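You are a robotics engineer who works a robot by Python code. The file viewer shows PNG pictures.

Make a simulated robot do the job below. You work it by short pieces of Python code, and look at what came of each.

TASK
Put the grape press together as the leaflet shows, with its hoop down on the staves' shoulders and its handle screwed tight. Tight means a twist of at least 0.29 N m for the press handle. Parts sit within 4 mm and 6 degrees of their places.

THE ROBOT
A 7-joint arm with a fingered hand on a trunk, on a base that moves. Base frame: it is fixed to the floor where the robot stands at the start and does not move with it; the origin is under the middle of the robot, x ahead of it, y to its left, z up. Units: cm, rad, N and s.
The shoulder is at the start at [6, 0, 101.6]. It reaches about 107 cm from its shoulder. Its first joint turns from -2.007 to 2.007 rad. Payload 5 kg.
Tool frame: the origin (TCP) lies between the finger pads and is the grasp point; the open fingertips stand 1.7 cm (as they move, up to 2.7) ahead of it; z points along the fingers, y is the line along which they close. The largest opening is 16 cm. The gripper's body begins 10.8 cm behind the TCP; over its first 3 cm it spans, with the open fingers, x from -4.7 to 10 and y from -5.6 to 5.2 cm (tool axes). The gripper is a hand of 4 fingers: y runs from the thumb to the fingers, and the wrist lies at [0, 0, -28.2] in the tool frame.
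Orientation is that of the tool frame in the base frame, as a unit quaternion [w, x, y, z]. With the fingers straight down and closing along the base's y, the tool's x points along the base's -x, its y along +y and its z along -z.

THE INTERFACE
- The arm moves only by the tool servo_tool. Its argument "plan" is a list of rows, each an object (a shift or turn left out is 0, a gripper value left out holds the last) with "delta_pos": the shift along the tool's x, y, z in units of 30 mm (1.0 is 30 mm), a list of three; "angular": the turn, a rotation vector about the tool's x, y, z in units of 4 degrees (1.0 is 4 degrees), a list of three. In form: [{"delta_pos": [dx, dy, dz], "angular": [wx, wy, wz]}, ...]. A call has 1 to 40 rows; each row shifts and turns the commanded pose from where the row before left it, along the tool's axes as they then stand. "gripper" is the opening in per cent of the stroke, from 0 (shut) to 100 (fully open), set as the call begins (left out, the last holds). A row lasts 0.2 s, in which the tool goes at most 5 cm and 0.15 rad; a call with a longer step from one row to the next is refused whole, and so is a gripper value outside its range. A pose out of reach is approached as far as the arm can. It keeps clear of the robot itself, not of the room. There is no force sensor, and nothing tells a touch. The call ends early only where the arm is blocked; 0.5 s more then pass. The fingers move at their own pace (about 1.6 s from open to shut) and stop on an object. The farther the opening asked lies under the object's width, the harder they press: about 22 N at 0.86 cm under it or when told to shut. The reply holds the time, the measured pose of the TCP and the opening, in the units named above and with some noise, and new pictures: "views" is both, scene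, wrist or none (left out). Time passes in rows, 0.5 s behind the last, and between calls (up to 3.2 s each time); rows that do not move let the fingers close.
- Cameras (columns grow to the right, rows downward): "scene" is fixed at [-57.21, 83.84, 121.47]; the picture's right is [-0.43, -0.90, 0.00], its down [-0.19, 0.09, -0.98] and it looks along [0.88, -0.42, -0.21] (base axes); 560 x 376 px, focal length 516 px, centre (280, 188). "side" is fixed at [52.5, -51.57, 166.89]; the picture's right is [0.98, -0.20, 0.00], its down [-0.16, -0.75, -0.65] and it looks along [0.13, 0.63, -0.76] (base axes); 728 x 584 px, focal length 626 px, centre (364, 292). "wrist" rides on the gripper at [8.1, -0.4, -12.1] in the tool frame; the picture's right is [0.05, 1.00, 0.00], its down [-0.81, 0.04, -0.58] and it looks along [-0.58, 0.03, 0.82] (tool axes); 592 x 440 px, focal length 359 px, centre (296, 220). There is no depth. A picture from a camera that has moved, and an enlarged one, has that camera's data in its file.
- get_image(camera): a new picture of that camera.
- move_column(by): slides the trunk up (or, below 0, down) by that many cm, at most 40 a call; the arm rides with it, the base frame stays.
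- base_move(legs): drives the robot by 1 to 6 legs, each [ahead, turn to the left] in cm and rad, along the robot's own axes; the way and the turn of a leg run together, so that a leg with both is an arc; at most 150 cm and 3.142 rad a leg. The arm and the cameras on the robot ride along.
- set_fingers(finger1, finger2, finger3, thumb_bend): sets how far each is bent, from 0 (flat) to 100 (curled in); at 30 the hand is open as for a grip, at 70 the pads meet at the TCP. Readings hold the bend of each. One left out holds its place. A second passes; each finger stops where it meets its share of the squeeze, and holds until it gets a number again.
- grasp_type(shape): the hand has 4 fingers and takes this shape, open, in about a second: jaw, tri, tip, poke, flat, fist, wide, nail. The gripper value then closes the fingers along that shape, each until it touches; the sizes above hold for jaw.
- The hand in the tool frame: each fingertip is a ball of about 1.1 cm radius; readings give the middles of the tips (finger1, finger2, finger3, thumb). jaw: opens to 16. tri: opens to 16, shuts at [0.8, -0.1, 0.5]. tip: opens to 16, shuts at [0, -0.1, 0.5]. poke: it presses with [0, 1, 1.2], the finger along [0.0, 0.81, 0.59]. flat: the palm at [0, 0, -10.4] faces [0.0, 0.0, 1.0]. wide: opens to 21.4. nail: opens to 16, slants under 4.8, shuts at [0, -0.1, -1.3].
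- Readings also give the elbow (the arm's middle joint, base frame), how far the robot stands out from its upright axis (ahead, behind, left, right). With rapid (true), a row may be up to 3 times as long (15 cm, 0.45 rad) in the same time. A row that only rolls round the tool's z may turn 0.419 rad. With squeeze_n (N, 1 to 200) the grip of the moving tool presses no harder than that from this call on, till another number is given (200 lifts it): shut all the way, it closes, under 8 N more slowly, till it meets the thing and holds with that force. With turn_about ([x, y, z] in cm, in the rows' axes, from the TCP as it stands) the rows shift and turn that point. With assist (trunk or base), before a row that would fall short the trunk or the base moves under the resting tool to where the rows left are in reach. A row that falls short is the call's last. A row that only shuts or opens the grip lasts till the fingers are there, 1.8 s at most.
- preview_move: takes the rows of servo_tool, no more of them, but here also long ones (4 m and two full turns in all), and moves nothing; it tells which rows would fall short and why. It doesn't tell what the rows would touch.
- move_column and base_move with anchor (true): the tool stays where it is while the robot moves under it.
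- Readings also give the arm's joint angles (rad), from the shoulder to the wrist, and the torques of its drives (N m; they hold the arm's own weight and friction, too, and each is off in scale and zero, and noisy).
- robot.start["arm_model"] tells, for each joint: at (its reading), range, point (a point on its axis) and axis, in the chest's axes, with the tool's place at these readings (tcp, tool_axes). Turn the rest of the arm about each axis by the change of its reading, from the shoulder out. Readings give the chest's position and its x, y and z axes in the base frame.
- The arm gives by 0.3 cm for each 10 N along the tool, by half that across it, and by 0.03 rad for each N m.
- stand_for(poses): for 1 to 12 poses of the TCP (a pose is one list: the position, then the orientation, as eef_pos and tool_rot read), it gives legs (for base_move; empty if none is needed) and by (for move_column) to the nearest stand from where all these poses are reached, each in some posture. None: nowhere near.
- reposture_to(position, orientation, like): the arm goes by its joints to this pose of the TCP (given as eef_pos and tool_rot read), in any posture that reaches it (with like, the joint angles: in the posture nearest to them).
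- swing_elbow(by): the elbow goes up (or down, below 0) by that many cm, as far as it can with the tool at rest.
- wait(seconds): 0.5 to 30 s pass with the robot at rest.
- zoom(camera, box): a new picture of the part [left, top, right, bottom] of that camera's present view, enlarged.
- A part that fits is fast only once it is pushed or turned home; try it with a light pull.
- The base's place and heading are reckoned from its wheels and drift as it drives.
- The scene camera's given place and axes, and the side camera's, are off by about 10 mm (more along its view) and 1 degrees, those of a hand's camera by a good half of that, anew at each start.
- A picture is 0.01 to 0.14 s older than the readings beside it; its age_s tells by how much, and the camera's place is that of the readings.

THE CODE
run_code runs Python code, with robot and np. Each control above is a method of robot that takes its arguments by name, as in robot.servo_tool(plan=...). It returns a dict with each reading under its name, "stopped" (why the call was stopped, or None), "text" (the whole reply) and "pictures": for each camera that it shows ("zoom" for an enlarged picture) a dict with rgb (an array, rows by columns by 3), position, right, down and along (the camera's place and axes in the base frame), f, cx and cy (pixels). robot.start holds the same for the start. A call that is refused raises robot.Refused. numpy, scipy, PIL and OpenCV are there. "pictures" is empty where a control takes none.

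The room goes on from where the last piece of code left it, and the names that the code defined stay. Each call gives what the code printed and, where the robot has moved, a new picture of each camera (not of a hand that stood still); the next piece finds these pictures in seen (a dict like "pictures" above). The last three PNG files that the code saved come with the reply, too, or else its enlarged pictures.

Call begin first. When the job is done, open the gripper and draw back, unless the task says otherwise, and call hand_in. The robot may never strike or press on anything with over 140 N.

Request:
begin()

```text
The code runs in /workdir/runs/start0.
t: 0.0
eef_pos: [46.76, -27.93, 101.23]
tool_rot: [0.0, 0.0, 1.0, 0.0]
width: 16.0
shape: jaw
bend: [30.0, 30.0, 30.0, 30.0]
fingertips: [[3.05, 9.01, 0.73], [-0.04, 9.02, 0.65], [-2.98, 8.99, 0.7], [0.0, -9.19, 0.38]]
joint angles: [0.635, 0.187, 0.04, 1.726, -0.426, 1.456, -2.585]
joint torques: [0.39, -20.84, 0.66, -7.87, 0.17, 0.18, 0.17]
elbow: [14.97, -6.15, 138.79]
trunk travel left (down, up): [-62.5, 36.5]
robot x, y, heading: [0.23, 0.23, 0.001]
stands out: [53.4, 30.2, 34.5, 38.7]
chest position: [-0.0, -0.04, 101.58]
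chest axes: [[1.0, 0.0, 0.0], [0.0, 1.0, 0.0], [0.0, 0.0, 1.0]]
at 0 s; pictures: scene, wrist, side
```

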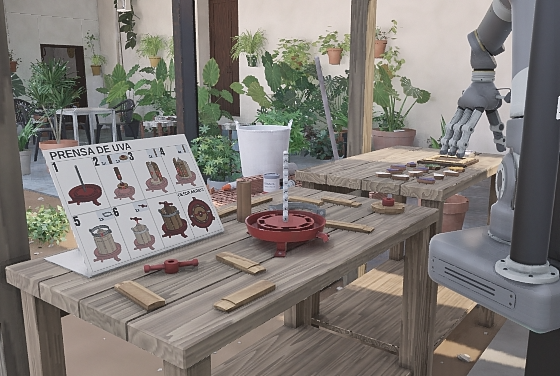

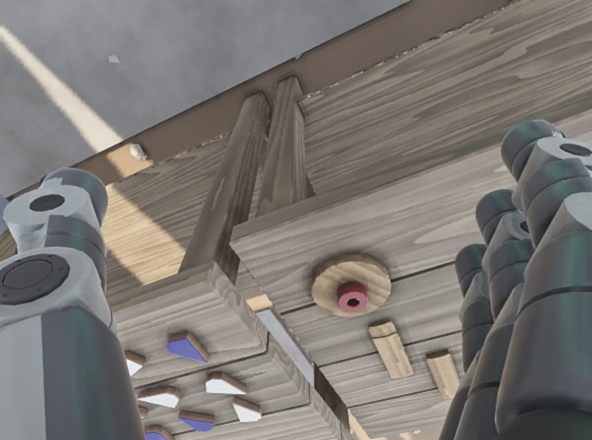

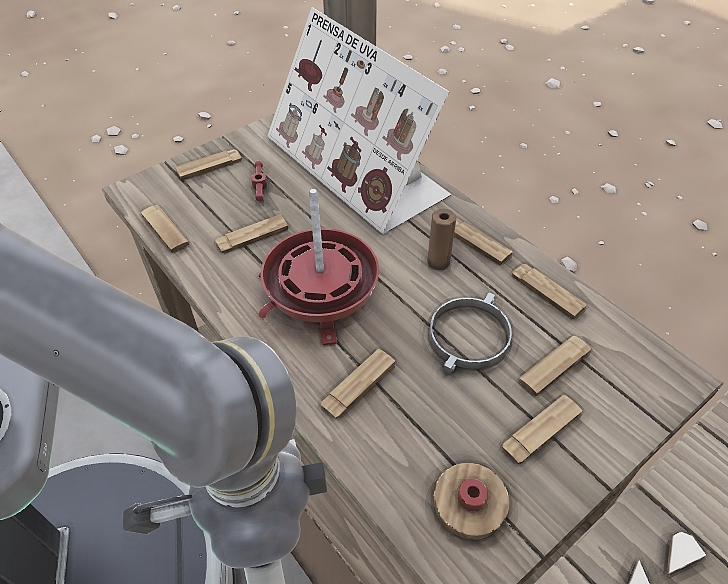

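```python
print(robot.start.keys())
print(robot.start['arm_model'])
r=robot.zoom(camera='scene',box=[40,130,230,280])
from PIL import Image
Image.fromarray(r['pictures']['zoom']['rgb']).save('a.png')
print(r['text'])
r=robot.zoom(camera='side',box=[260,0,460,240])
Image.fromarray(r['pictures']['zoom']['rgb']).save('b.png')
print(r['pictures']['zoom']['rgb'].shape)
```

```text
dict_keys(['stopped', 'text', 't', 'eef_pos', 'tool_rot', 'width', 'shape', 'bend', 'fingertips', 'joint angles', 'joint torques', 'elbow', 'trunk travel left (down, up)', 'robot x, y, heading', 'stands out', 'chest position', 'chest axes', 'pictures', 'arm_model'])
{'at': [0.63547, 0.1871, 0.03944, 1.72683, -0.42586, 1.45543, -2.58448], 'range': [[-1.95477, 1.95477], [-0.31416, 2.70526], [-2.56563, 2.56563], [0.03491, 2.56563], [-2.86234, 2.86234], [-2.86234, 2.86234], [-3.00197, 3.00197]], 'point': [[6.0, 0.0, -9.99], [6.0, 0.0, 0.01], [7.73, -1.28, 11.41], [15.0, -6.44, 37.29], [25.9, -13.85, 36.78], [46.76, -27.94, 27.79], [46.77, -27.94, 20.79]], 'axis': [[0.0, 0.0, -1.0], [0.5936, 0.8048, 0.0], [0.1496, -0.1103, 0.9826], [0.562, 0.8271, 0.0073], [0.7804, -0.5273, -0.3362], [0.7354, 0.4582, -0.4992], [0.0008, 0.0007, -1.0]], 'slides': [False, False, False, False, False, False, False], 'tcp': [46.79, -27.92, -0.38], 'tool_axes': [[-1.0, 0.0001, -0.0008], [0.0001, 1.0, 0.0007], [0.0008, 0.0007, -1.0]]}
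2.51 times; it has an f, cx and cy of its own
(584, 728, 3)
at 0 s; pictures: a.png, b.png
```

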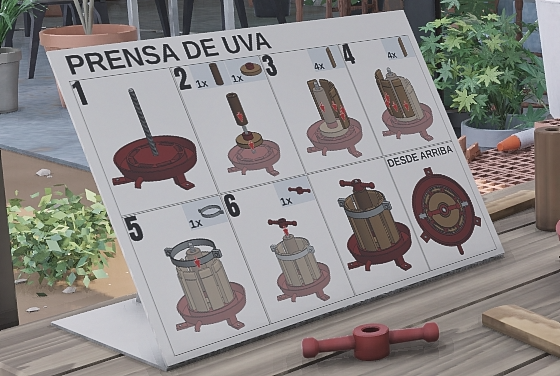

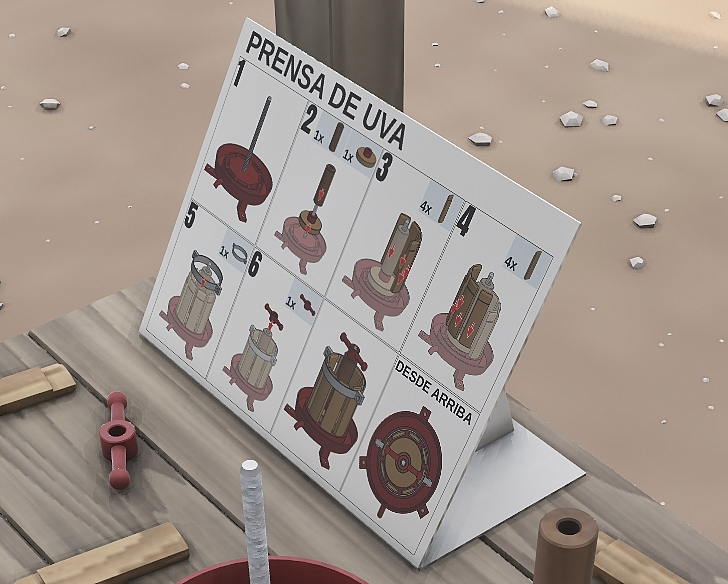

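```python
def Z(cam,box,name):
    r=robot.zoom(camera=cam,box=box)
    p=r['pictures']['zoom']
    Image.fromarray(p['rgb']).save(name)
    return p
Z('scene',[90,142,150,206],'a.png')
Z('scene',[135,138,205,202],'b.png')
Z('scene',[70,198,160,270],'c.png')
```

```text
at 0 s; pictures: a.png, b.png, c.png
```

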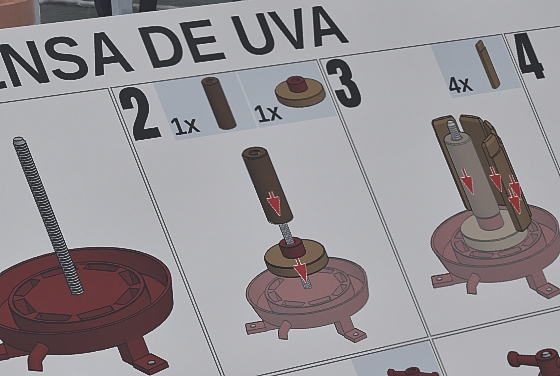

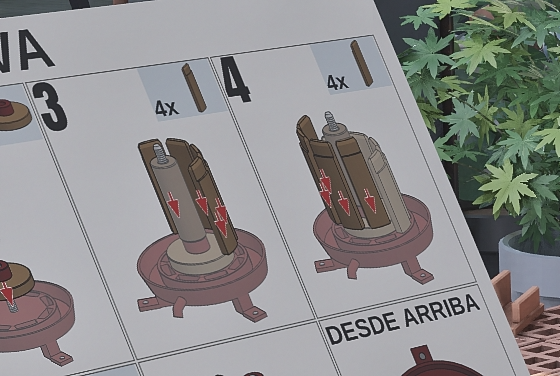

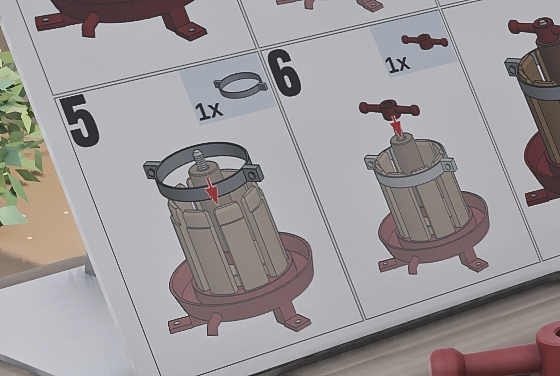

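```python
Z('scene',[145,185,230,255],'a.png')
Z('side',[300,40,400,140],'b.png')
Z('side',[250,180,390,350],'c.png')
```

```text
at 0 s; pictures: a.png, b.png, c.png
```

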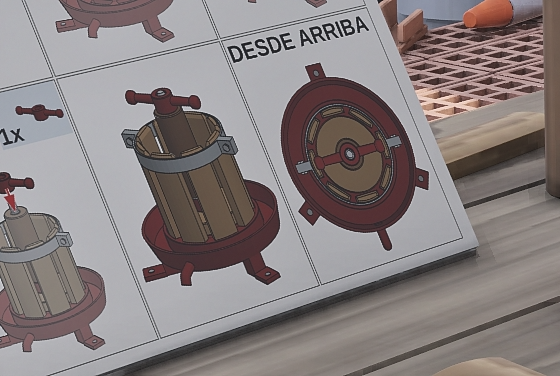

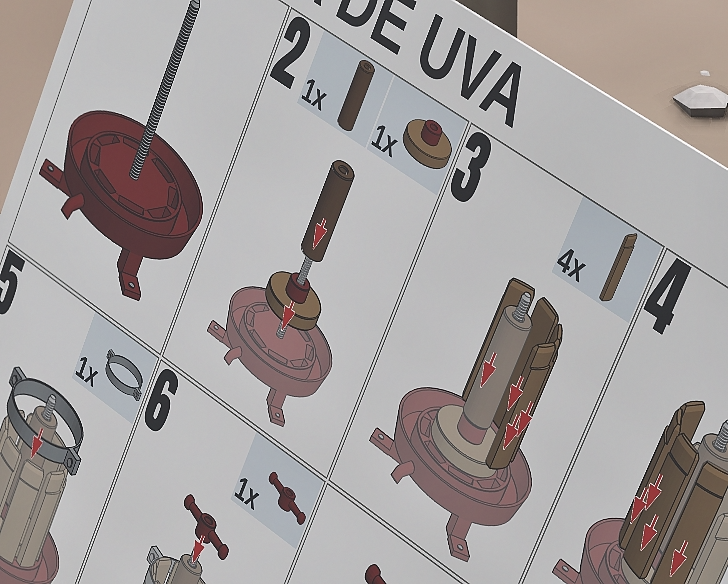

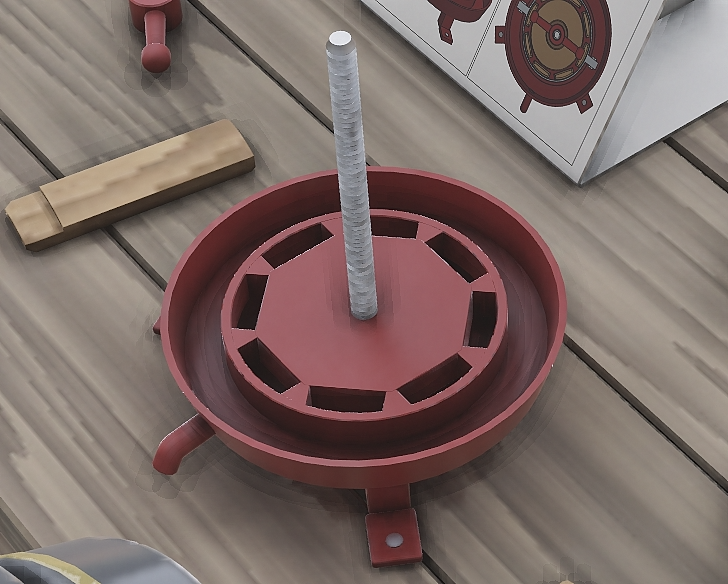

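```python
Z('side',[130,130,300,266],'a.png')
Z('side',[415,190,600,338],'b.png')
Z('side',[410,290,600,470],'c.png')
```

```text
at 0 s; pictures: a.png, b.png, c.png
```

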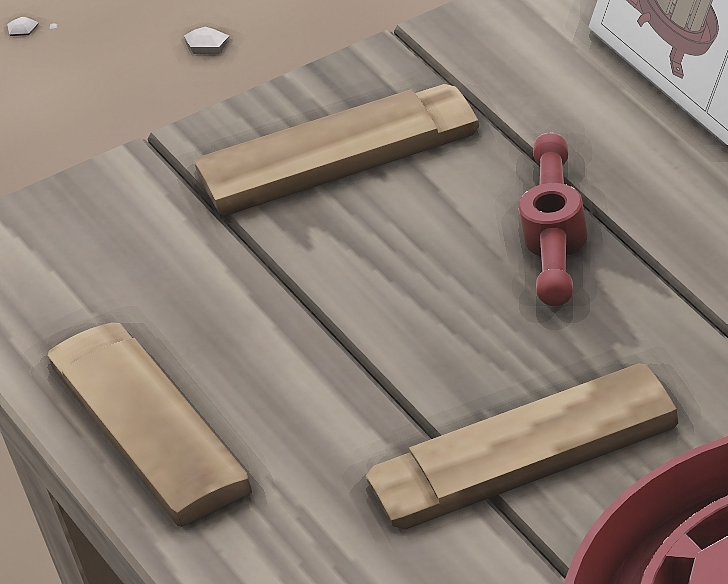

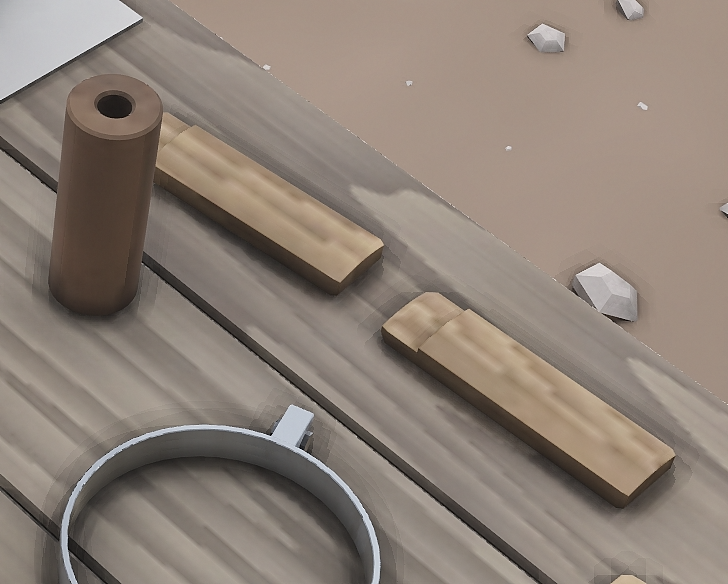

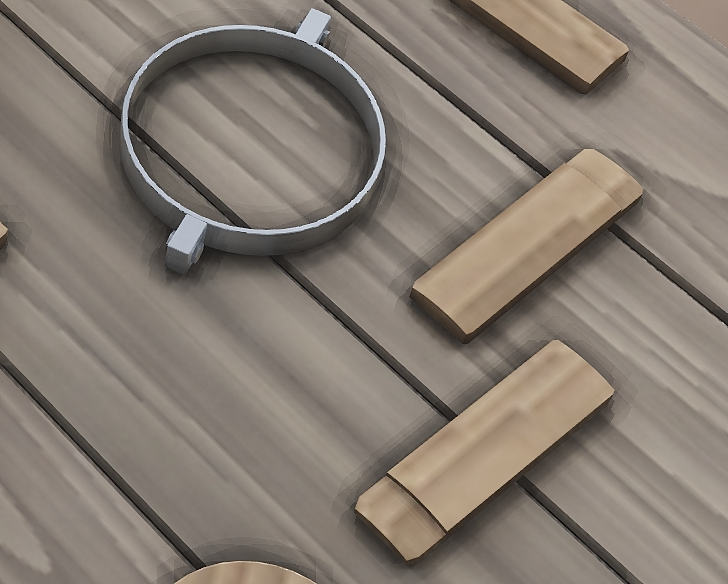

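```python
Z('side',[305,335,425,430],'a.png')
Z('scene',[100,240,290,330],'b.png')
Z('scene',[220,140,420,270],'c.png')
```

```text
at 0 s; pictures: a.png, b.png, c.png
```

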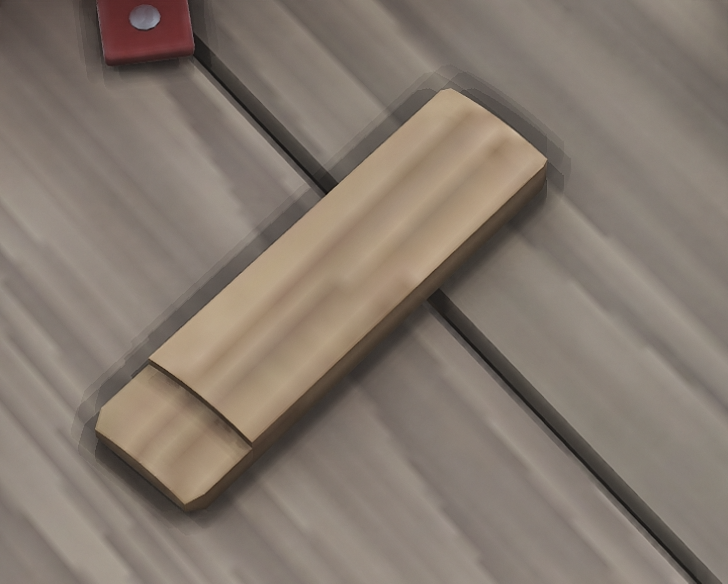

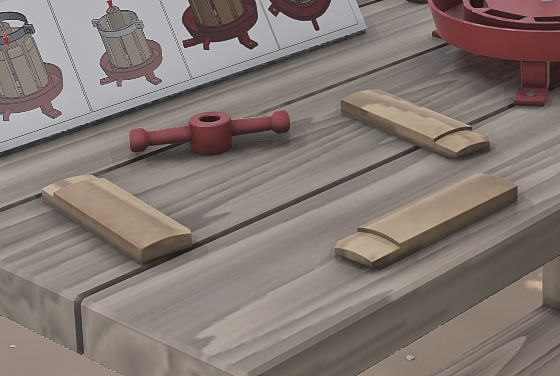

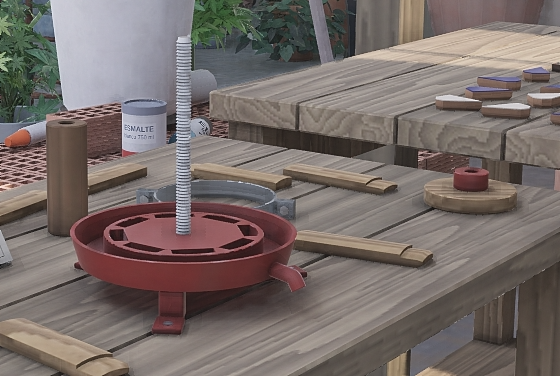

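```python
import numpy as np, cv2, pickle
from scipy.spatial.transform import Rotation as Rot
np.set_printoptions(precision=3,suppress=True,linewidth=150)
S0=robot.start['pictures']
for k,p in S0.items(): print(k,{a:(b if a!='rgb' else b.shape) for a,b in p.items()})
def ray(p,u,v):
    d=np.array(p['along'])+np.array(p['right'])*(u-p['cx'])/p['f']+np.array(p['down'])*(v-p['cy'])/p['f']
    return np.array(p['position'],float),d/np.linalg.norm(d)
def tri(rs):
    A=np.zeros((3,3));b=np.zeros(3)
    for o,d in rs:
        M=np.eye(3)-np.outer(d,d);A+=M;b+=M@o
    x=np.linalg.solve(A,b)
    return x,[np.linalg.norm(np.cross(x-o,d)) for o,d in rs]
def onz(p,u,v,z):
    o,d=ray(p,u,v);return o+d*(z-o[2])/d[2]
def proj(p,X):
    X=np.asarray(X,float)-np.array(p['position']);z=X@np.array(p['along'])
    return np.stack([p['cx']+p['f']*(X@np.array(p['right']))/z,p['cy']+p['f']*(X@np.array(p['down']))/z],-1)
for n,a,b in [('rodtop',(313,191),(286,152.5)),('rodbot',(319.7,270),(285.5,220)),('tube',(443.5,216),(243.5,181)),('hub',(472.5,491),(388,199)),('handle',(258.5,177),(171.5,262)),('corner',(104,188),(186,349))]:
    print(n,tri([ray(S0['side'],*a),ray(S0['scene'],*b)]))
```

```text
scene {'position': array([-57.21,  83.84, 121.47]), 'right': array([-0.432, -0.902,  0.   ]), 'down': array([-0.187,  0.09 , -0.978]), 'along': array([ 0.882, -0.422, -0.207]), 'f': 516.5, 'cx': 280.0, 'cy': 188.0, 'age_s': 0.105, 'rgb': (376, 560, 3)}
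wrist {'position': array([ 38.64, -28.38, 113.34]), 'right': array([-0.052,  0.999,  0.001]), 'down': array([0.816, 0.042, 0.576]), 'along': array([ 0.575,  0.031, -0.817]), 'f': 358.8, 'cx': 296.0, 'cy': 220.0, 'age_s': 0.076, 'rgb': (440, 592, 3)}
side {'position': array([ 52.5 , -51.57, 166.89]), 'right': array([ 0.979, -0.203,  0.   ]), 'down': array([-0.155, -0.747, -0.647]), 'along': array([ 0.132,  0.633, -0.763]), 'f': 625.7, 'cx': 364.0, 'cy': 292.0, 'age_s': 0.087, 'rgb': (584, 728, 3)}
rodtop (array([ 60.428,  25.184, 102.302]), [np.float64(0.8093134732816852), np.float64(0.8093134732816719)])
rodbot (array([60.624, 24.934, 84.223]), [np.float64(1.011780272398795), np.float64(1.011780272398761)])
tube (array([83.833, 27.614, 90.681]), [np.float64(1.058816897314609), np.float64(1.0588168973145948)])
hub (array([ 75.091, -19.456,  82.609]), [np.float64(0.8879435862908145), np.float64(0.8879435862907957)])
handle (array([52.184, 57.78 , 80.501]), [np.float64(0.9018296534293376), np.float64(0.9018296534293289)])
corner (array([18.737, 63.947, 77.753]), [np.float64(0.6748982705674096), np.float64(0.6748982705674051)])
at 0 s; pictures: none, as the robot has not moved
```

```python
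def ortho(p,z,xr,yr,s=8,grid=10):
    # image: up = +x, left = +y
    xs=np.arange(xr[1],xr[0],-1/s);ys=np.arange(yr[1],yr[0],-1/s)
    X,Y=np.meshgrid(xs,ys,indexing='ij')
    uv=proj(p,np.stack([X,Y,np.full_like(X,z)],-1)).astype(np.float32)
    im=cv2.remap(p['rgb'],uv[...,0]-0.5,uv[...,1]-0.5,cv2.INTER_CUBIC)
    if grid:
        for x in np.arange(np.ceil(xr[0]/grid)*grid,xr[1],grid):
            r=int(round((xr[1]-x)*s));cv2.line(im,(0,r),(8,r),(0,255,255),1);cv2.putText(im,'%g'%x,(10,r+4),0,0.4,(0,255,255),1)
            for y in np.arange(np.ceil(yr[0]/grid)*grid,yr[1],grid):
                c=int(round((yr[1]-y)*s));cv2.drawMarker(im,(c,r),(0,255,255),0,5,1)
        for y in np.arange(np.ceil(yr[0]/grid)*grid,yr[1],grid):
            c=int(round((yr[1]-y)*s));cv2.putText(im,'%g'%y,(c-8,12),0,0.4,(0,255,255),1)
    return im
def save(im,n): Image.fromarray(im).save(n)
save(ortho(S0['side'],79,(0,125),(-50,100),6),'a.png')
```

```text
at 0 s; pictures: a.png
```

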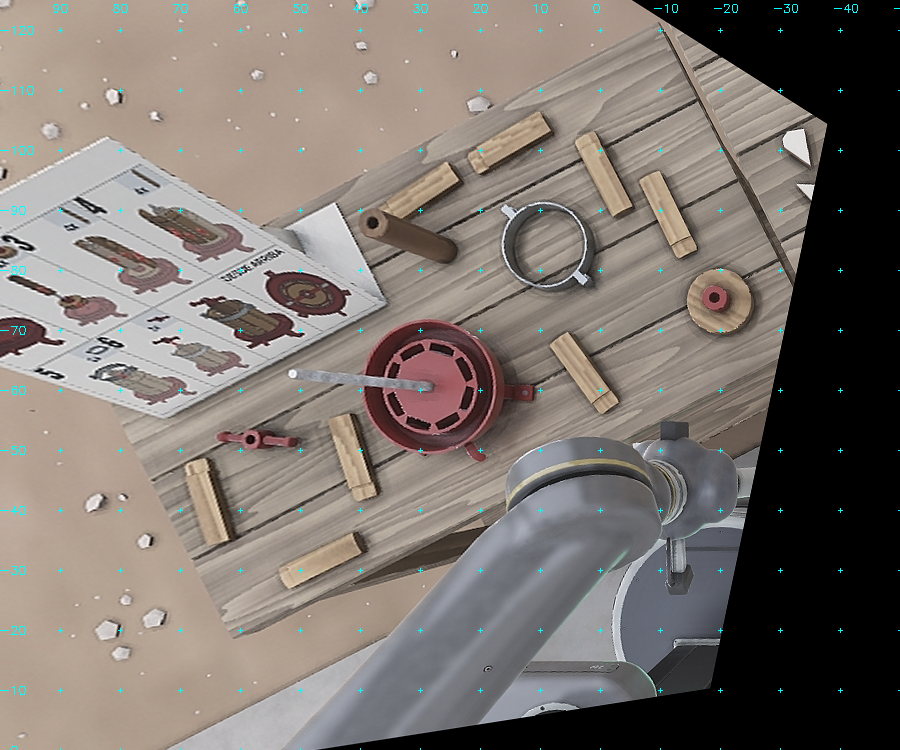

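```python
import time
AM=robot.start['arm_model']
Q0=np.array(AM['at']);PT=np.array(AM['point']);AX=np.array(AM['axis']);AX/=np.linalg.norm(AX,axis=1)[:,None]
RNG=np.array(AM['range']);T0=np.array(AM['tcp']);R0=np.array(AM['tool_axes']).T
def rv(v): return Rot.from_rotvec(v).as_matrix()
def fk(q,full=False):
    R=np.eye(3);t=np.zeros(3);pts=[];axs=[]
    for i in range(7):
        pts.append(R@PT[i]+t);axs.append(R@AX[i])
        Ri=rv(AX[i]*(q[i]-Q0[i]));ti=PT[i]-Ri@PT[i]
        t=R@ti+t;R=R@Ri
    if full: return R@T0+t,R@R0,np.array(pts),np.array(axs)
    return R@T0+t,R@R0
def q2R(q): return Rot.from_quat([q[1],q[2],q[3],q[0]]).as_matrix()
def R2q(R):
    q=Rot.from_matrix(R).as_quat();return [float(q[3]),float(q[0]),float(q[1]),float(q[2])]
for i in range(5):
    r=robot.wait(seconds=0.5)
    p,R=fk(np.array(r['joint angles']))
    print(r['t'],r['eef_pos'],r['tool_rot'],r['joint angles'],r['chest position'],r['robot x, y, heading'],p+r['chest position'],r['joint torques'])
print(r['text'])
print(fk(np.zeros(7),True))
```

```text
0.5 [46.75, -27.93, 101.23] [0.0, 0.0, 1.0, 0.0] [0.635, 0.187, 0.04, 1.726, -0.426, 1.456, -2.585] [0.01, -0.04, 101.58] [0.23, 0.23, 0.001] [ 46.845 -27.927 101.237] [0.36, -20.62, 0.49, -7.28, 0.11, 0.18, 0.18]
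1.0 [46.76, -27.93, 101.23] [0.0, 0.0, 1.0, 0.0] [0.635, 0.187, 0.04, 1.726, -0.426, 1.456, -2.585] [-0.0, -0.04, 101.58] [0.23, 0.23, 0.001] [ 46.835 -27.927 101.237] [0.78, -20.72, 0.35, -7.74, 0.14, 0.09, 0.1]
1.5 [46.76, -27.93, 101.23] [0.0, 0.0, 1.0, 0.0] [0.635, 0.187, 0.04, 1.726, -0.426, 1.456, -2.585] [-0.0, -0.04, 101.58] [0.23, 0.23, 0.001] [ 46.835 -27.927 101.237] [0.4, -19.93, 0.25, -7.93, 0.15, 0.21, 0.12]
2.0 [46.76, -27.93, 101.23] [0.0, 0.0, 1.0, 0.0] [0.635, 0.187, 0.04, 1.726, -0.426, 1.456, -2.585] [-0.0, -0.04, 101.58] [0.23, 0.23, 0.001] [ 46.835 -27.927 101.237] [0.26, -20.74, 0.67, -7.54, 0.12, 0.14, 0.09]
2.5 [46.76, -27.93, 101.23] [0.0, 0.0, 1.0, 0.0] [0.635, 0.187, 0.04, 1.726, -0.426, 1.456, -2.585] [-0.0, -0.04, 101.58] [0.23, 0.23, 0.001] [ 46.835 -27.927 101.237] [0.34, -20.4, 0.43, -7.64, 0.1, 0.23, 0.12]
t: 2.5
eef_pos: [46.76, -27.93, 101.23]
tool_rot: [0.0, 0.0, 1.0, 0.0]
width: 16.0
shape: jaw
bend: [30.0, 30.0, 30.0, 30.0]
fingertips: [[3.05, 9.01, 0.73], [-0.04, 9.02, 0.65], [-2.98, 8.99, 0.7], [0.0, -9.19, 0.38]]
joint angles: [0.635, 0.187, 0.04, 1.726, -0.426, 1.456, -2.585]
joint torques: [0.34, -20.4, 0.43, -7.64, 0.1, 0.23, 0.12]
elbow: [14.98, -6.34, 138.9]
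trunk travel left (down, up): [-62.5, 36.5]
robot x, y, heading: [0.23, 0.23, 0.001]
stands out: [53.4, 30.2, 34.5, 38.7]
chest position: [-0.0, -0.04, 101.58]
chest axes: [[1.0, 0.0, 0.0], [0.0, 1.0, 0.0], [0.0, 0.0, 1.0]]
(array([  5.973,   0.002, 106.182]), array([[-0., -1., -0.],
       [ 1., -0.,  0.],
       [-0., -0.,  1.]]), array([[ 6.   ,  0.   , -9.99 ],
       [ 6.   ,  0.   ,  0.01 ],
       [ 5.994, -0.003, 11.611],
       [ 9.941,  0.004, 38.698],
       [ 5.989, -0.003, 51.282],
       [ 5.988,  0.003, 78.012],
       [ 5.981,  0.004, 85.012]]), array([[ 0.   ,  0.   , -1.   ],
       [ 0.   ,  1.   ,  0.   ],
       [-0.   ,  0.   ,  1.   ],
       [ 0.   ,  1.   , -0.   ],
       [-0.   ,  0.   ,  1.   ],
       [-0.   ,  0.866,  0.5  ],
       [-0.   ,  0.   ,  1.   ]]))
at 3 s; pictures: scene, wrist, side
```

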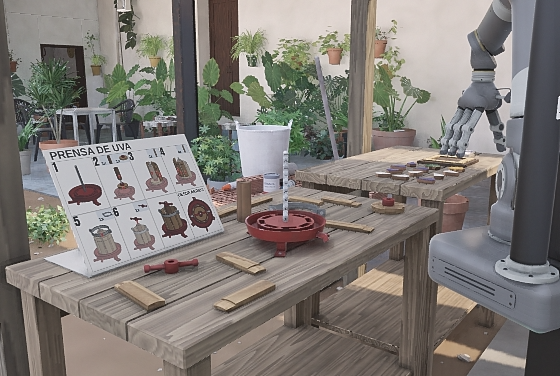

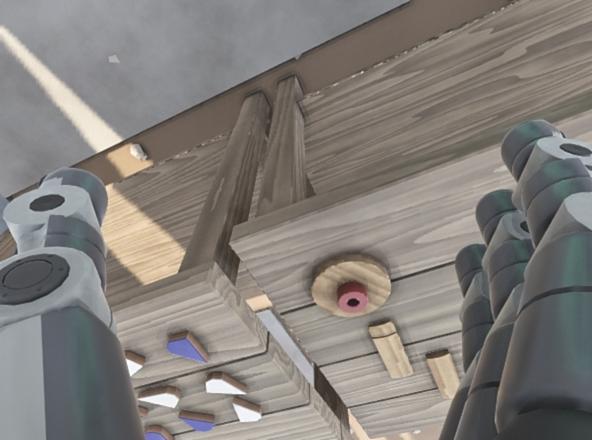

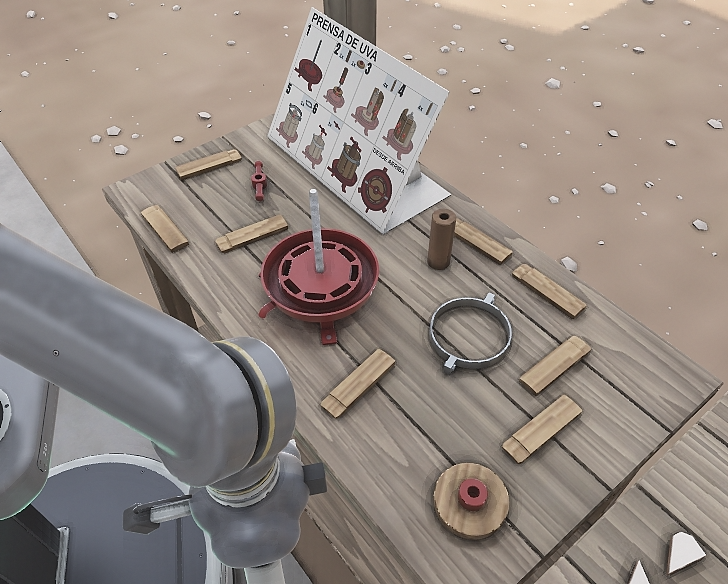

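```python
def hold(n=1,**k):
    return robot.servo_tool(plan=[{"delta_pos":[0,0,0]}]*n,**k)
def ZA(cam,box):
    return robot.zoom(camera=cam,box=[float(b) for b in box])['pictures']['zoom']
ims=[]
for sh in ['jaw','tip','tri','nail']:
    r=robot.grasp_type(shape=sh);print(sh,r['width'],r['bend'],r['fingertips'])
    for g in [25,5]:
        r=hold(1,gripper=g);print('  ',g,r['t'],r['width'],r['bend'],r['fingertips'])
    ims.append(ZA('scene',[420,75,550,165])['rgb'])
save(np.vstack([np.hstack(ims[:2]),np.hstack(ims[2:])]),'a.png')
```

```text
jaw 16.0 [30.0, 30.0, 30.0, 30.0] [[3.05, 9.01, 0.73], [-0.04, 9.02, 0.65], [-2.98, 8.99, 0.7], [0.0, -9.19, 0.38]]
   25 6.3 4.02 [60.0, 60.0, 60.0, 60.0] [[3.01, 2.93, 0.62], [0.03, 2.99, 0.65], [-2.97, 3.01, 0.57], [0.0, -3.18, 0.38]]
   5 7.8 0.74 [69.0, 69.0, 69.0, 68.0] [[3.02, 1.42, 0.59], [0.06, 1.48, 0.64], [-2.96, 1.38, 0.62], [-0.01, -1.46, 0.25]]
tip 16.01 [5.0, 31.0, 5.0, 32.0] [[2.99, 12.14, -1.17], [-0.03, 8.93, 0.71], [-3.02, 12.1, -1.22], [0.01, -8.82, 0.57]]
   25 11.7 4.07 [3.0, 61.0, 3.0, 59.0] [[3.01, 12.34, -1.32], [0.01, 2.85, 0.6], [-2.98, 12.32, -1.35], [-0.01, -3.21, 0.26]]
   5 13.2 0.9 [4.0, 71.0, 4.0, 67.0] [[2.98, 12.21, -1.28], [-0.01, 0.89, 0.38], [-3.0, 12.21, -1.29], [0.02, -1.56, 0.23]]
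tri 15.95 [29.0, 31.0, 1.0, 32.0] [[3.0, 9.21, 0.64], [-0.05, 8.68, 0.62], [-2.92, 12.43, -1.47], [-0.06, -8.7, 0.67]]
   25 16.9 3.87 [60.0, 60.0, 3.0, 60.0] [[3.07, 2.95, 0.53], [-0.05, 3.01, 0.63], [-3.01, 12.27, -1.23], [0.0, -3.28, 0.41]]
   5 18.2 0.81 [68.0, 69.0, 3.0, 68.0] [[2.99, 1.43, 0.57], [-0.03, 1.42, 0.55], [-3.01, 12.27, -1.23], [-0.07, -1.63, 0.28]]
nail 15.96 [5.0, 31.0, 3.0, 31.0] [[3.02, 12.04, -1.2], [-0.01, 8.81, 0.61], [-3.01, 12.27, -1.23], [-0.04, -8.69, 0.72]]
   25 22.1 3.86 [2.0, 66.0, 4.0, 50.0] [[3.02, 12.33, -1.43], [-0.02, 2.77, -1.22], [-3.07, 12.16, -1.1], [-0.05, -3.44, -1.48]]
   5 23.6 0.92 [4.0, 74.0, 4.0, 58.0] [[3.01, 11.93, -1.05], [0.03, 1.22, -1.27], [-2.92, 12.06, -1.07], [0.04, -1.7, -1.4]]
at 24 s; pictures: scene, wrist, side, a.png
```

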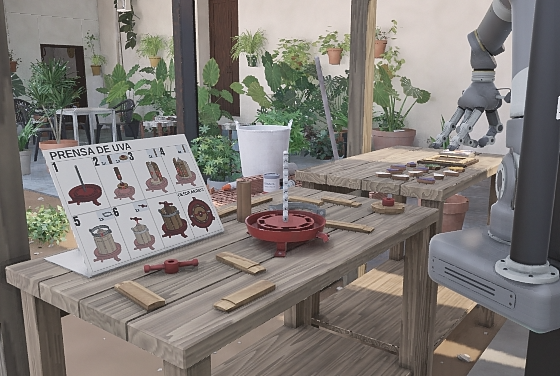

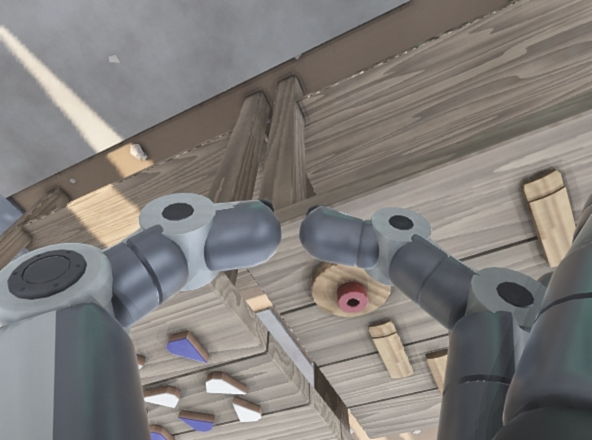

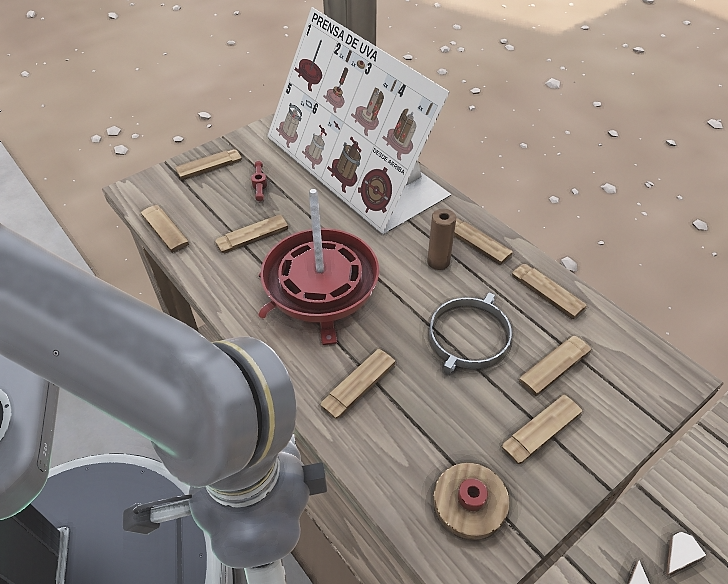

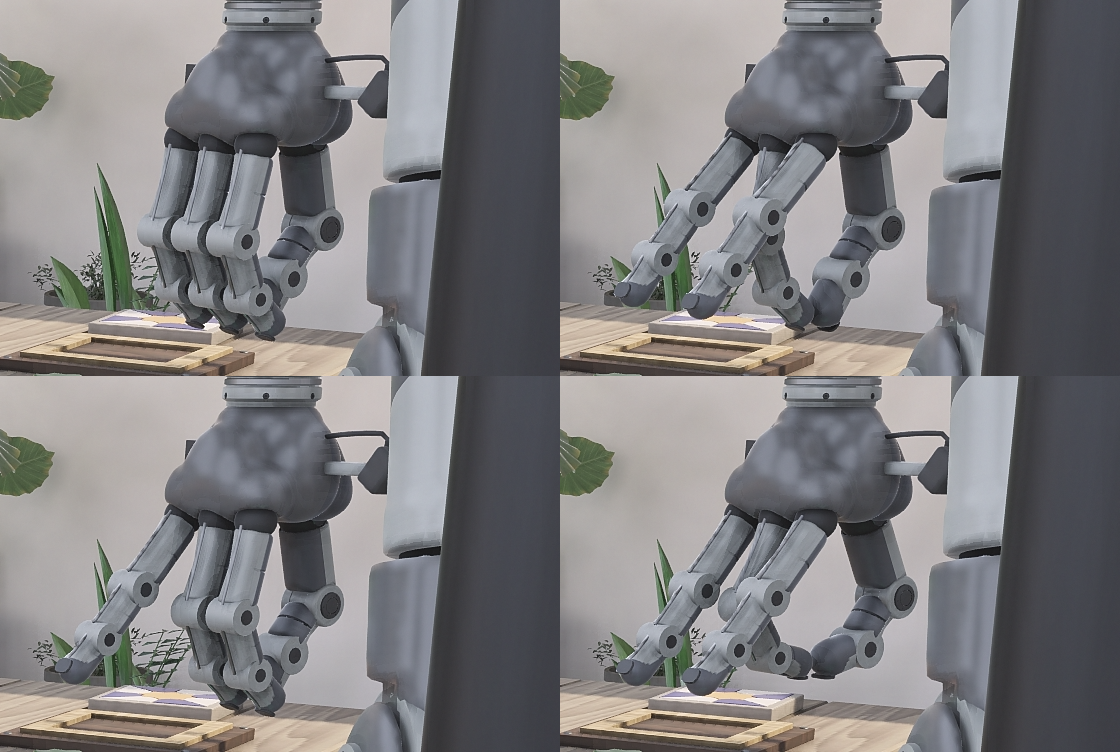

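```python
r=robot.grasp_type(shape='jaw')
ims=[]
for b in [0,15,45,70,78,85,92,100]:
    r=robot.set_fingers(finger1=b,finger3=b);print(b,r['t'],r['width'],r['bend'],r['fingertips'])
ims.append(ZA('scene',[420,75,550,165])['rgb'])
for b in [50,58,62,66]:
    r=robot.set_fingers(finger2=b,thumb_bend=b);print(b,r['t'],r['width'],r['bend'],r['fingertips'])
    if b==58: ims.append(ZA('scene',[420,75,550,165])['rgb'])
save(np.hstack(ims),'a.png')
print(r['text'])
```

```text
0 25.8 20.6 [1.0, 30.0, 0.0, 30.0] [[3.08, 12.45, -1.51], [0.0, 9.08, 0.62], [-2.95, 12.58, -1.57], [0.01, -9.24, 0.37]]
15 26.8 19.01 [15.0, 30.0, 15.0, 30.0] [[2.98, 11.01, -0.46], [0.0, 9.08, 0.62], [-2.9, 11.0, -0.37], [0.01, -9.24, 0.37]]
45 28.0 16.61 [32.0, 30.0, 32.0, 29.0] [[3.02, 8.6, 0.69], [0.0, 9.08, 0.62], [-3.03, 8.76, 0.71], [0.01, -9.24, 0.37]]
70 29.3 12.51 [52.0, 30.0, 52.0, 31.0] [[3.07, 4.27, 1.21], [0.0, 9.08, 0.62], [-2.99, 4.49, 1.15], [0.01, -9.24, 0.37]]
78 30.6 8.33 [75.0, 30.0, 75.0, 31.0] [[3.05, 0.01, -0.08], [0.0, 9.08, 0.62], [-3.03, 0.1, -0.18], [0.05, -9.39, 0.37]]
85 31.8 7.14 [84.0, 30.0, 85.0, 31.0] [[2.91, -1.59, -1.88], [0.0, 9.08, 0.62], [-3.0, -1.62, -2.04], [0.05, -9.39, 0.37]]
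92 33.0 7.15 [92.0, 30.0, 92.0, 31.0] [[2.99, -2.3, -3.52], [0.0, 9.08, 0.62], [-2.99, -2.32, -3.49], [0.05, -9.39, 0.37]]
100 34.2 7.74 [99.0, 30.0, 99.0, 31.0] [[3.03, -2.6, -5.13], [0.0, 9.08, 0.62], [-2.92, -2.61, -5.05], [0.05, -9.39, 0.37]]
50 35.5 7.41 [100.0, 39.0, 100.0, 31.0] [[3.0, -2.51, -5.34], [-0.01, 7.2, 1.02], [-3.06, -2.53, -5.25], [-0.05, -8.61, 0.53]]
58 36.8 6.63 [100.0, 52.0, 100.0, 32.0] [[3.0, -2.51, -5.34], [0.07, 4.52, 1.02], [-3.06, -2.53, -5.25], [-0.08, -6.62, 1.06]]
62 38.0 6.02 [100.0, 62.0, 100.0, 33.0] [[3.0, -2.51, -5.34], [-0.01, 2.69, 0.64], [-3.06, -2.53, -5.25], [-0.04, -5.06, 1.0]]
66 39.3 5.51 [100.0, 66.0, 100.0, 34.0] [[3.0, -2.51, -5.34], [0.01, 1.9, 0.62], [-3.06, -2.53, -5.25], [-0.02, -3.41, 0.96]]
t: 39.3
eef_pos: [46.76, -27.93, 101.23]
tool_rot: [0.0, 0.0, 1.0, 0.0]
width: 5.51
shape: fingers
bend: [100.0, 66.0, 100.0, 34.0]
fingertips: [[3.0, -2.51, -5.34], [0.01, 1.9, 0.62], [-3.06, -2.53, -5.25], [-0.02, -3.41, 0.96]]
joint angles: [0.635, 0.187, 0.04, 1.726, -0.426, 1.456, -2.585]
joint torques: [0.97, -20.2, 0.62, -7.95, 0.1, 0.07, 0.12]
elbow: [15.15, -6.3, 138.81]
trunk travel left (down, up): [-62.5, 36.5]
robot x, y, heading: [0.23, 0.23, 0.001]
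stands out: [53.4, 30.2, 34.5, 35.4]
chest position: [-0.0, -0.04, 101.58]
chest axes: [[1.0, 0.0, 0.0], [0.0, 1.0, 0.0], [0.0, 0.0, 1.0]]
at 39 s; pictures: scene, wrist, side, a.png
```

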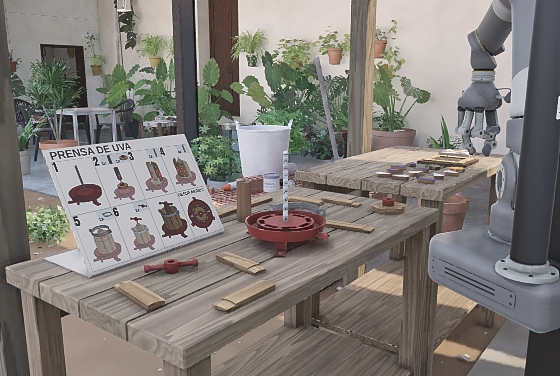

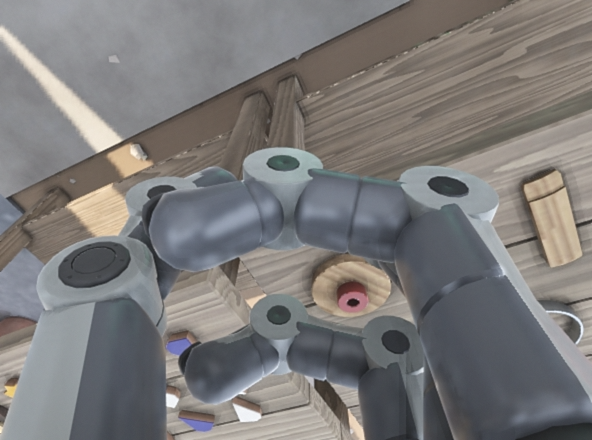

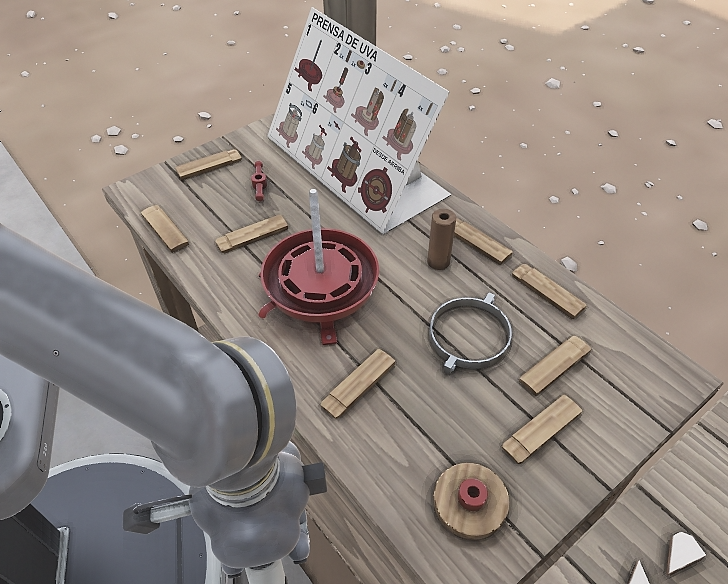

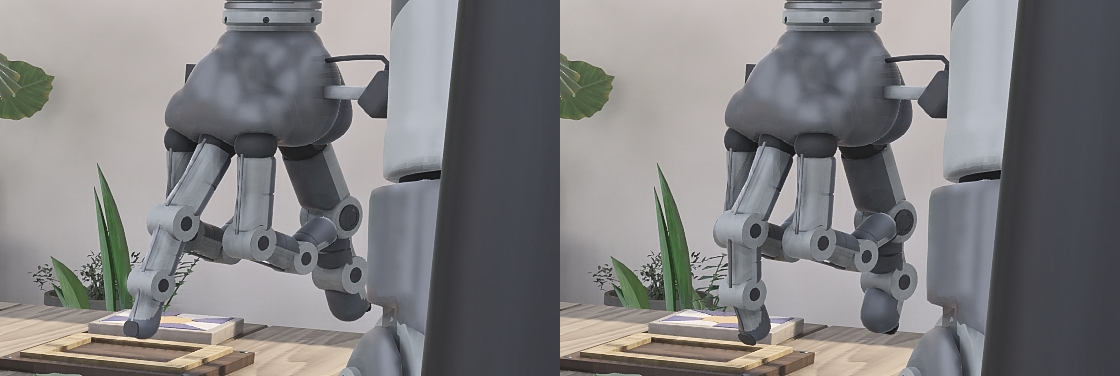

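```python
r=robot.grasp_type(shape='jaw')
for z in [20,25,30,35,40]:
    print(z,[np.round(np.hypot(*onz(S0['side'],u,v,z)[:2]),1) for u,v in [(60,465),(120,455),(165,465),(187,480)]],onz(S0['side'],120,455,z))
Z('side',[0,330,320,584],'a.png')
Z('scene',[270,200,560,376],'b.png')
for u,v in [(104,188),(200,310),(330,490)]: print(onz(S0['side'],u,v,78))
```

```text
20 [np.float64(31.5), np.float64(30.9), np.float64(30.8), np.float64(30.5)] [ 6.653 30.183 20.   ]
25 [np.float64(28.3), np.float64(28.6), np.float64(29.4), np.float64(29.8)] [ 8.214 27.4   25.   ]
30 [np.float64(25.2), np.float64(26.5), np.float64(28.3), np.float64(29.3)] [ 9.775 24.617 30.   ]
35 [np.float64(22.2), np.float64(24.6), np.float64(27.4), np.float64(29.0)] [11.335 21.834 35.   ]
40 [np.float64(19.3), np.float64(23.0), np.float64(26.9), np.float64(28.9)] [12.896 19.052 40.   ]
[18.648 62.686 78.   ]
[37.766 24.124 78.   ]
[ 55.194 -14.059  78.   ]
at 40 s; pictures: scene, wrist, side, a.png, b.png
```

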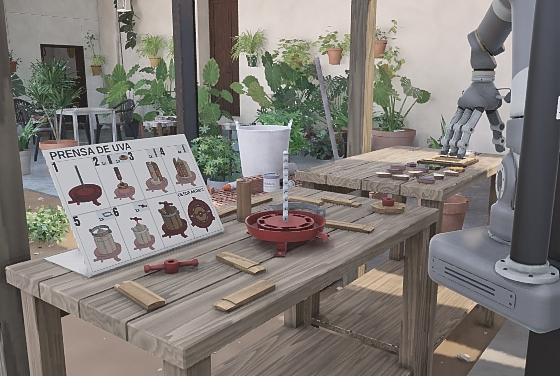

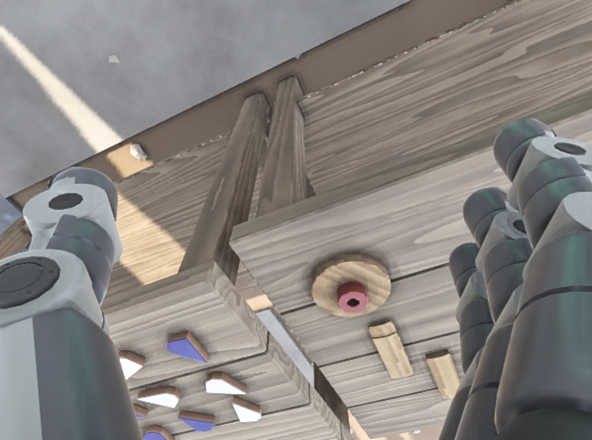

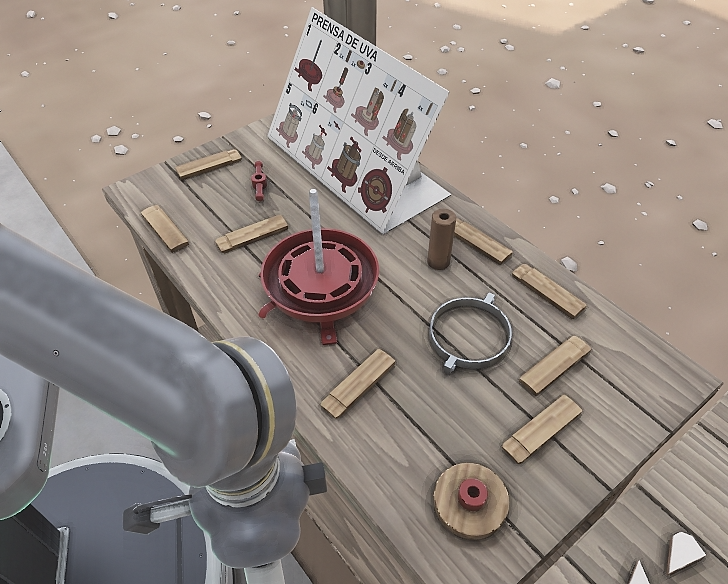

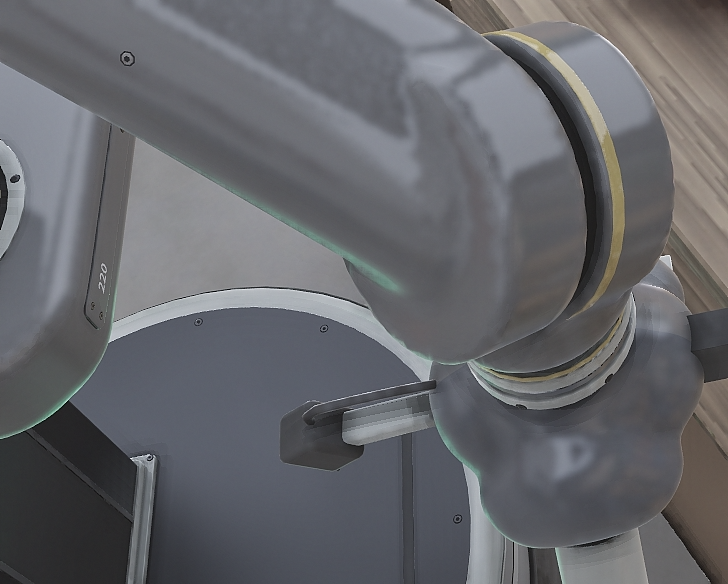

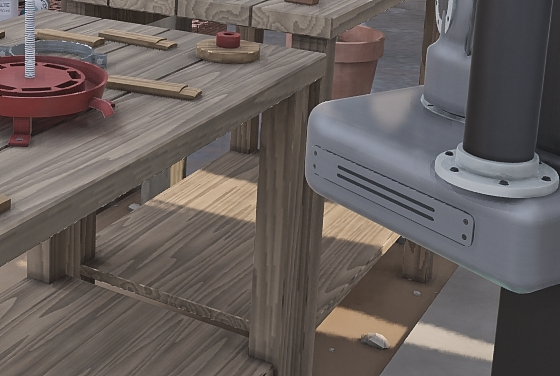

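```python
r=robot.move_column(by=25);print(r['text'])
```

```text
t: 43.7
eef_pos: [46.76, -27.95, 126.13]
tool_rot: [0.0, 0.0, 1.0, 0.0]
width: 16.01
shape: jaw
bend: [30.0, 30.0, 30.0, 29.0]
fingertips: [[3.0, 9.06, 0.65], [0.09, 9.04, 0.59], [-2.95, 9.12, 0.68], [0.0, -9.26, 0.34]]
joint angles: [0.635, 0.187, 0.037, 1.73, -0.424, 1.452, -2.585]
joint torques: [0.62, -21.75, 0.22, -8.25, 0.05, 0.26, 0.11]
elbow: [14.94, -6.78, 163.82]
trunk travel left (down, up): [-87.5, 11.5]
robot x, y, heading: [0.23, 0.23, 0.001]
stands out: [53.3, 30.2, 34.5, 38.8]
chest position: [0.0, 0.02, 126.54]
chest axes: [[1.0, 0.0, 0.0], [0.0, 1.0, 0.0], [0.0, 0.0, 1.0]]
at 44 s; pictures: scene, wrist, side
```

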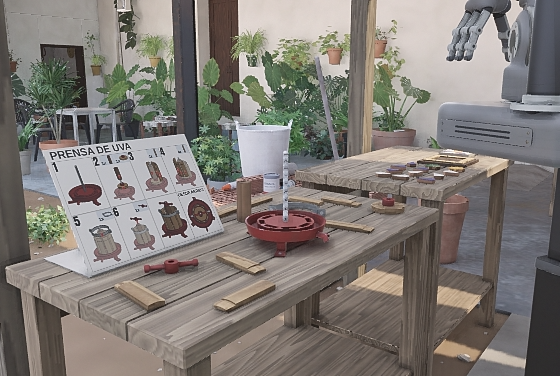

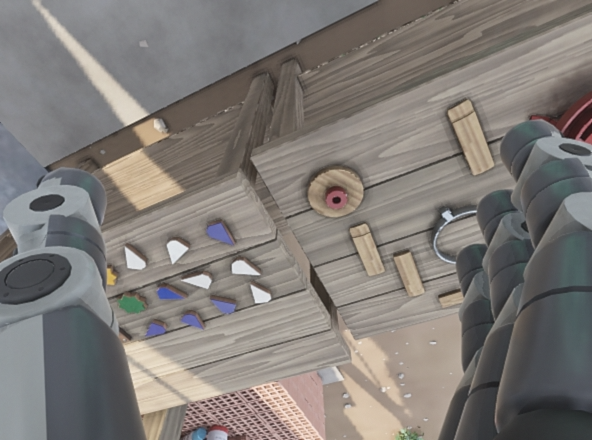

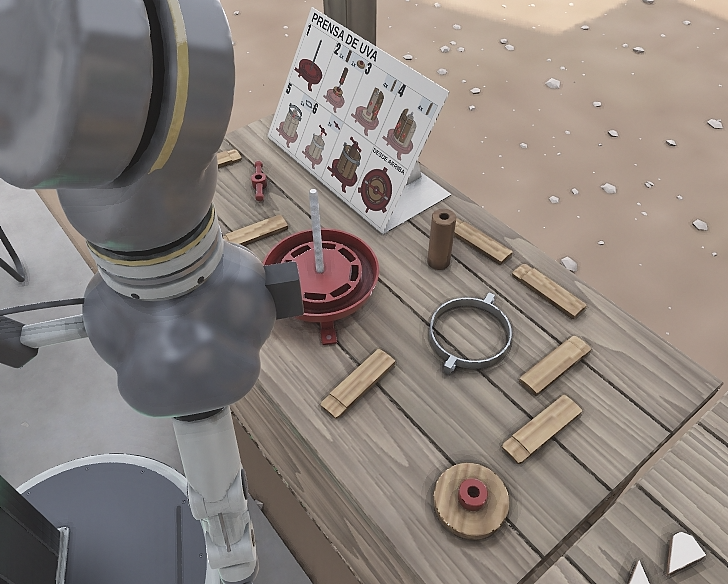

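```python
LAST={'r':r}
def st(r=None):
    if r is not None: LAST['r']=r
    r=LAST['r'];return np.array(r['eef_pos'],float),q2R(r['tool_rot'])
def rows_between(p0,R0_,p1,R1,v=4.0,w=0.12,nmin=1,ease=True):
    dr=Rot.from_matrix(R0_.T@R1).as_rotvec();ang=np.linalg.norm(dr)
    n=max(nmin,int(np.ceil(np.linalg.norm(p1-p0)/v)),int(np.ceil(ang/w)))
    s=np.linspace(0,1,n+1)
    if ease and n>=3:
        wts=np.r_[0.33,0.67,np.ones(n-2),0.67,0.33];s=np.r_[0,np.cumsum(wts)/wts.sum()]
    rows=[]
    for a,b in zip(s[:-1],s[1:]):
        Ra=R0_@rv(dr*a)
        rows.append({'delta_pos':[float(x) for x in Ra.T@((p1-p0)*(b-a))/3.0],'angular':[float(x) for x in np.degrees(dr*(b-a))/4]})
    return rows
def path_rows(poses,start=None,**k):
    p,R=st() if start is None else start
    rows=[]
    for p1,R1 in poses:
        p1=np.array(p1,float);R1=R if R1 is None else R1
        rows+=rows_between(p,R,p1,R1,**k);p,R=p1,R1
    return rows,p,R
class Stop(Exception): pass
def send(rows,**k):
    for i in range(0,len(rows),40):
        r=robot.servo_tool(plan=rows[i:i+40],**k);st(r)
        if r['stopped']: 
            print('STOPPED',r['stopped']);raise Stop(r['stopped'])
    return r
def err(p,R):
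    pm,Rm=st();return pm-p,np.degrees(Rot.from_matrix(Rm@R.T).as_rotvec())
def go(p=None,R=None,v=4.0,w=0.12,via=(),quiet=False,**k):
    p0,R0_=st()
    p=p0 if p is None else np.array(p,float)
    rows,p,R=path_rows(list(via)+[(p,R)],v=v,w=w)
    r=send(rows,**k)
    if not quiet:
        e=err(p,R);print('at',np.array(r['eef_pos']),'err',e[0],e[1].round(2),'q',np.round(r['joint angles'],2),'w',r['width'],'cz',r['chest position'][2])
    return r
def Rz(a): return rv([0,0,np.radians(a)])
RD=np.diag([-1.,1,-1])
def down(yaw,pitch=0,roll=0):
    # yaw: heading (deg) that the hand camera looks toward (tool -x); pitch>0 tips the fingers toward that heading
    return Rz(yaw)@RD@rv([0,-np.radians(pitch),0])@rv([np.radians(roll),0,0])
print(down(0,30))
r=go([48,0,122],down(0))
r=send([{'delta_pos':[0,0,0]}]*2);print(err(np.array([48,0,122]),down(0)))
```

```text
[[-0.866  0.     0.5  ]
 [ 0.     1.     0.   ]
 [-0.5    0.    -0.866]]
at [ 48.04  -0.05 122.11] err [ 0.04 -0.05  0.11] [ 0.    0.   -0.11] q [ 0.28  0.04  0.29  2.02 -0.37  1.28 -1.92] w 16.01 cz 126.53
(array([ 0.05, -0.04,  0.11]), array([0., 0., 0.]))
at 47 s; pictures: scene, wrist, side
```

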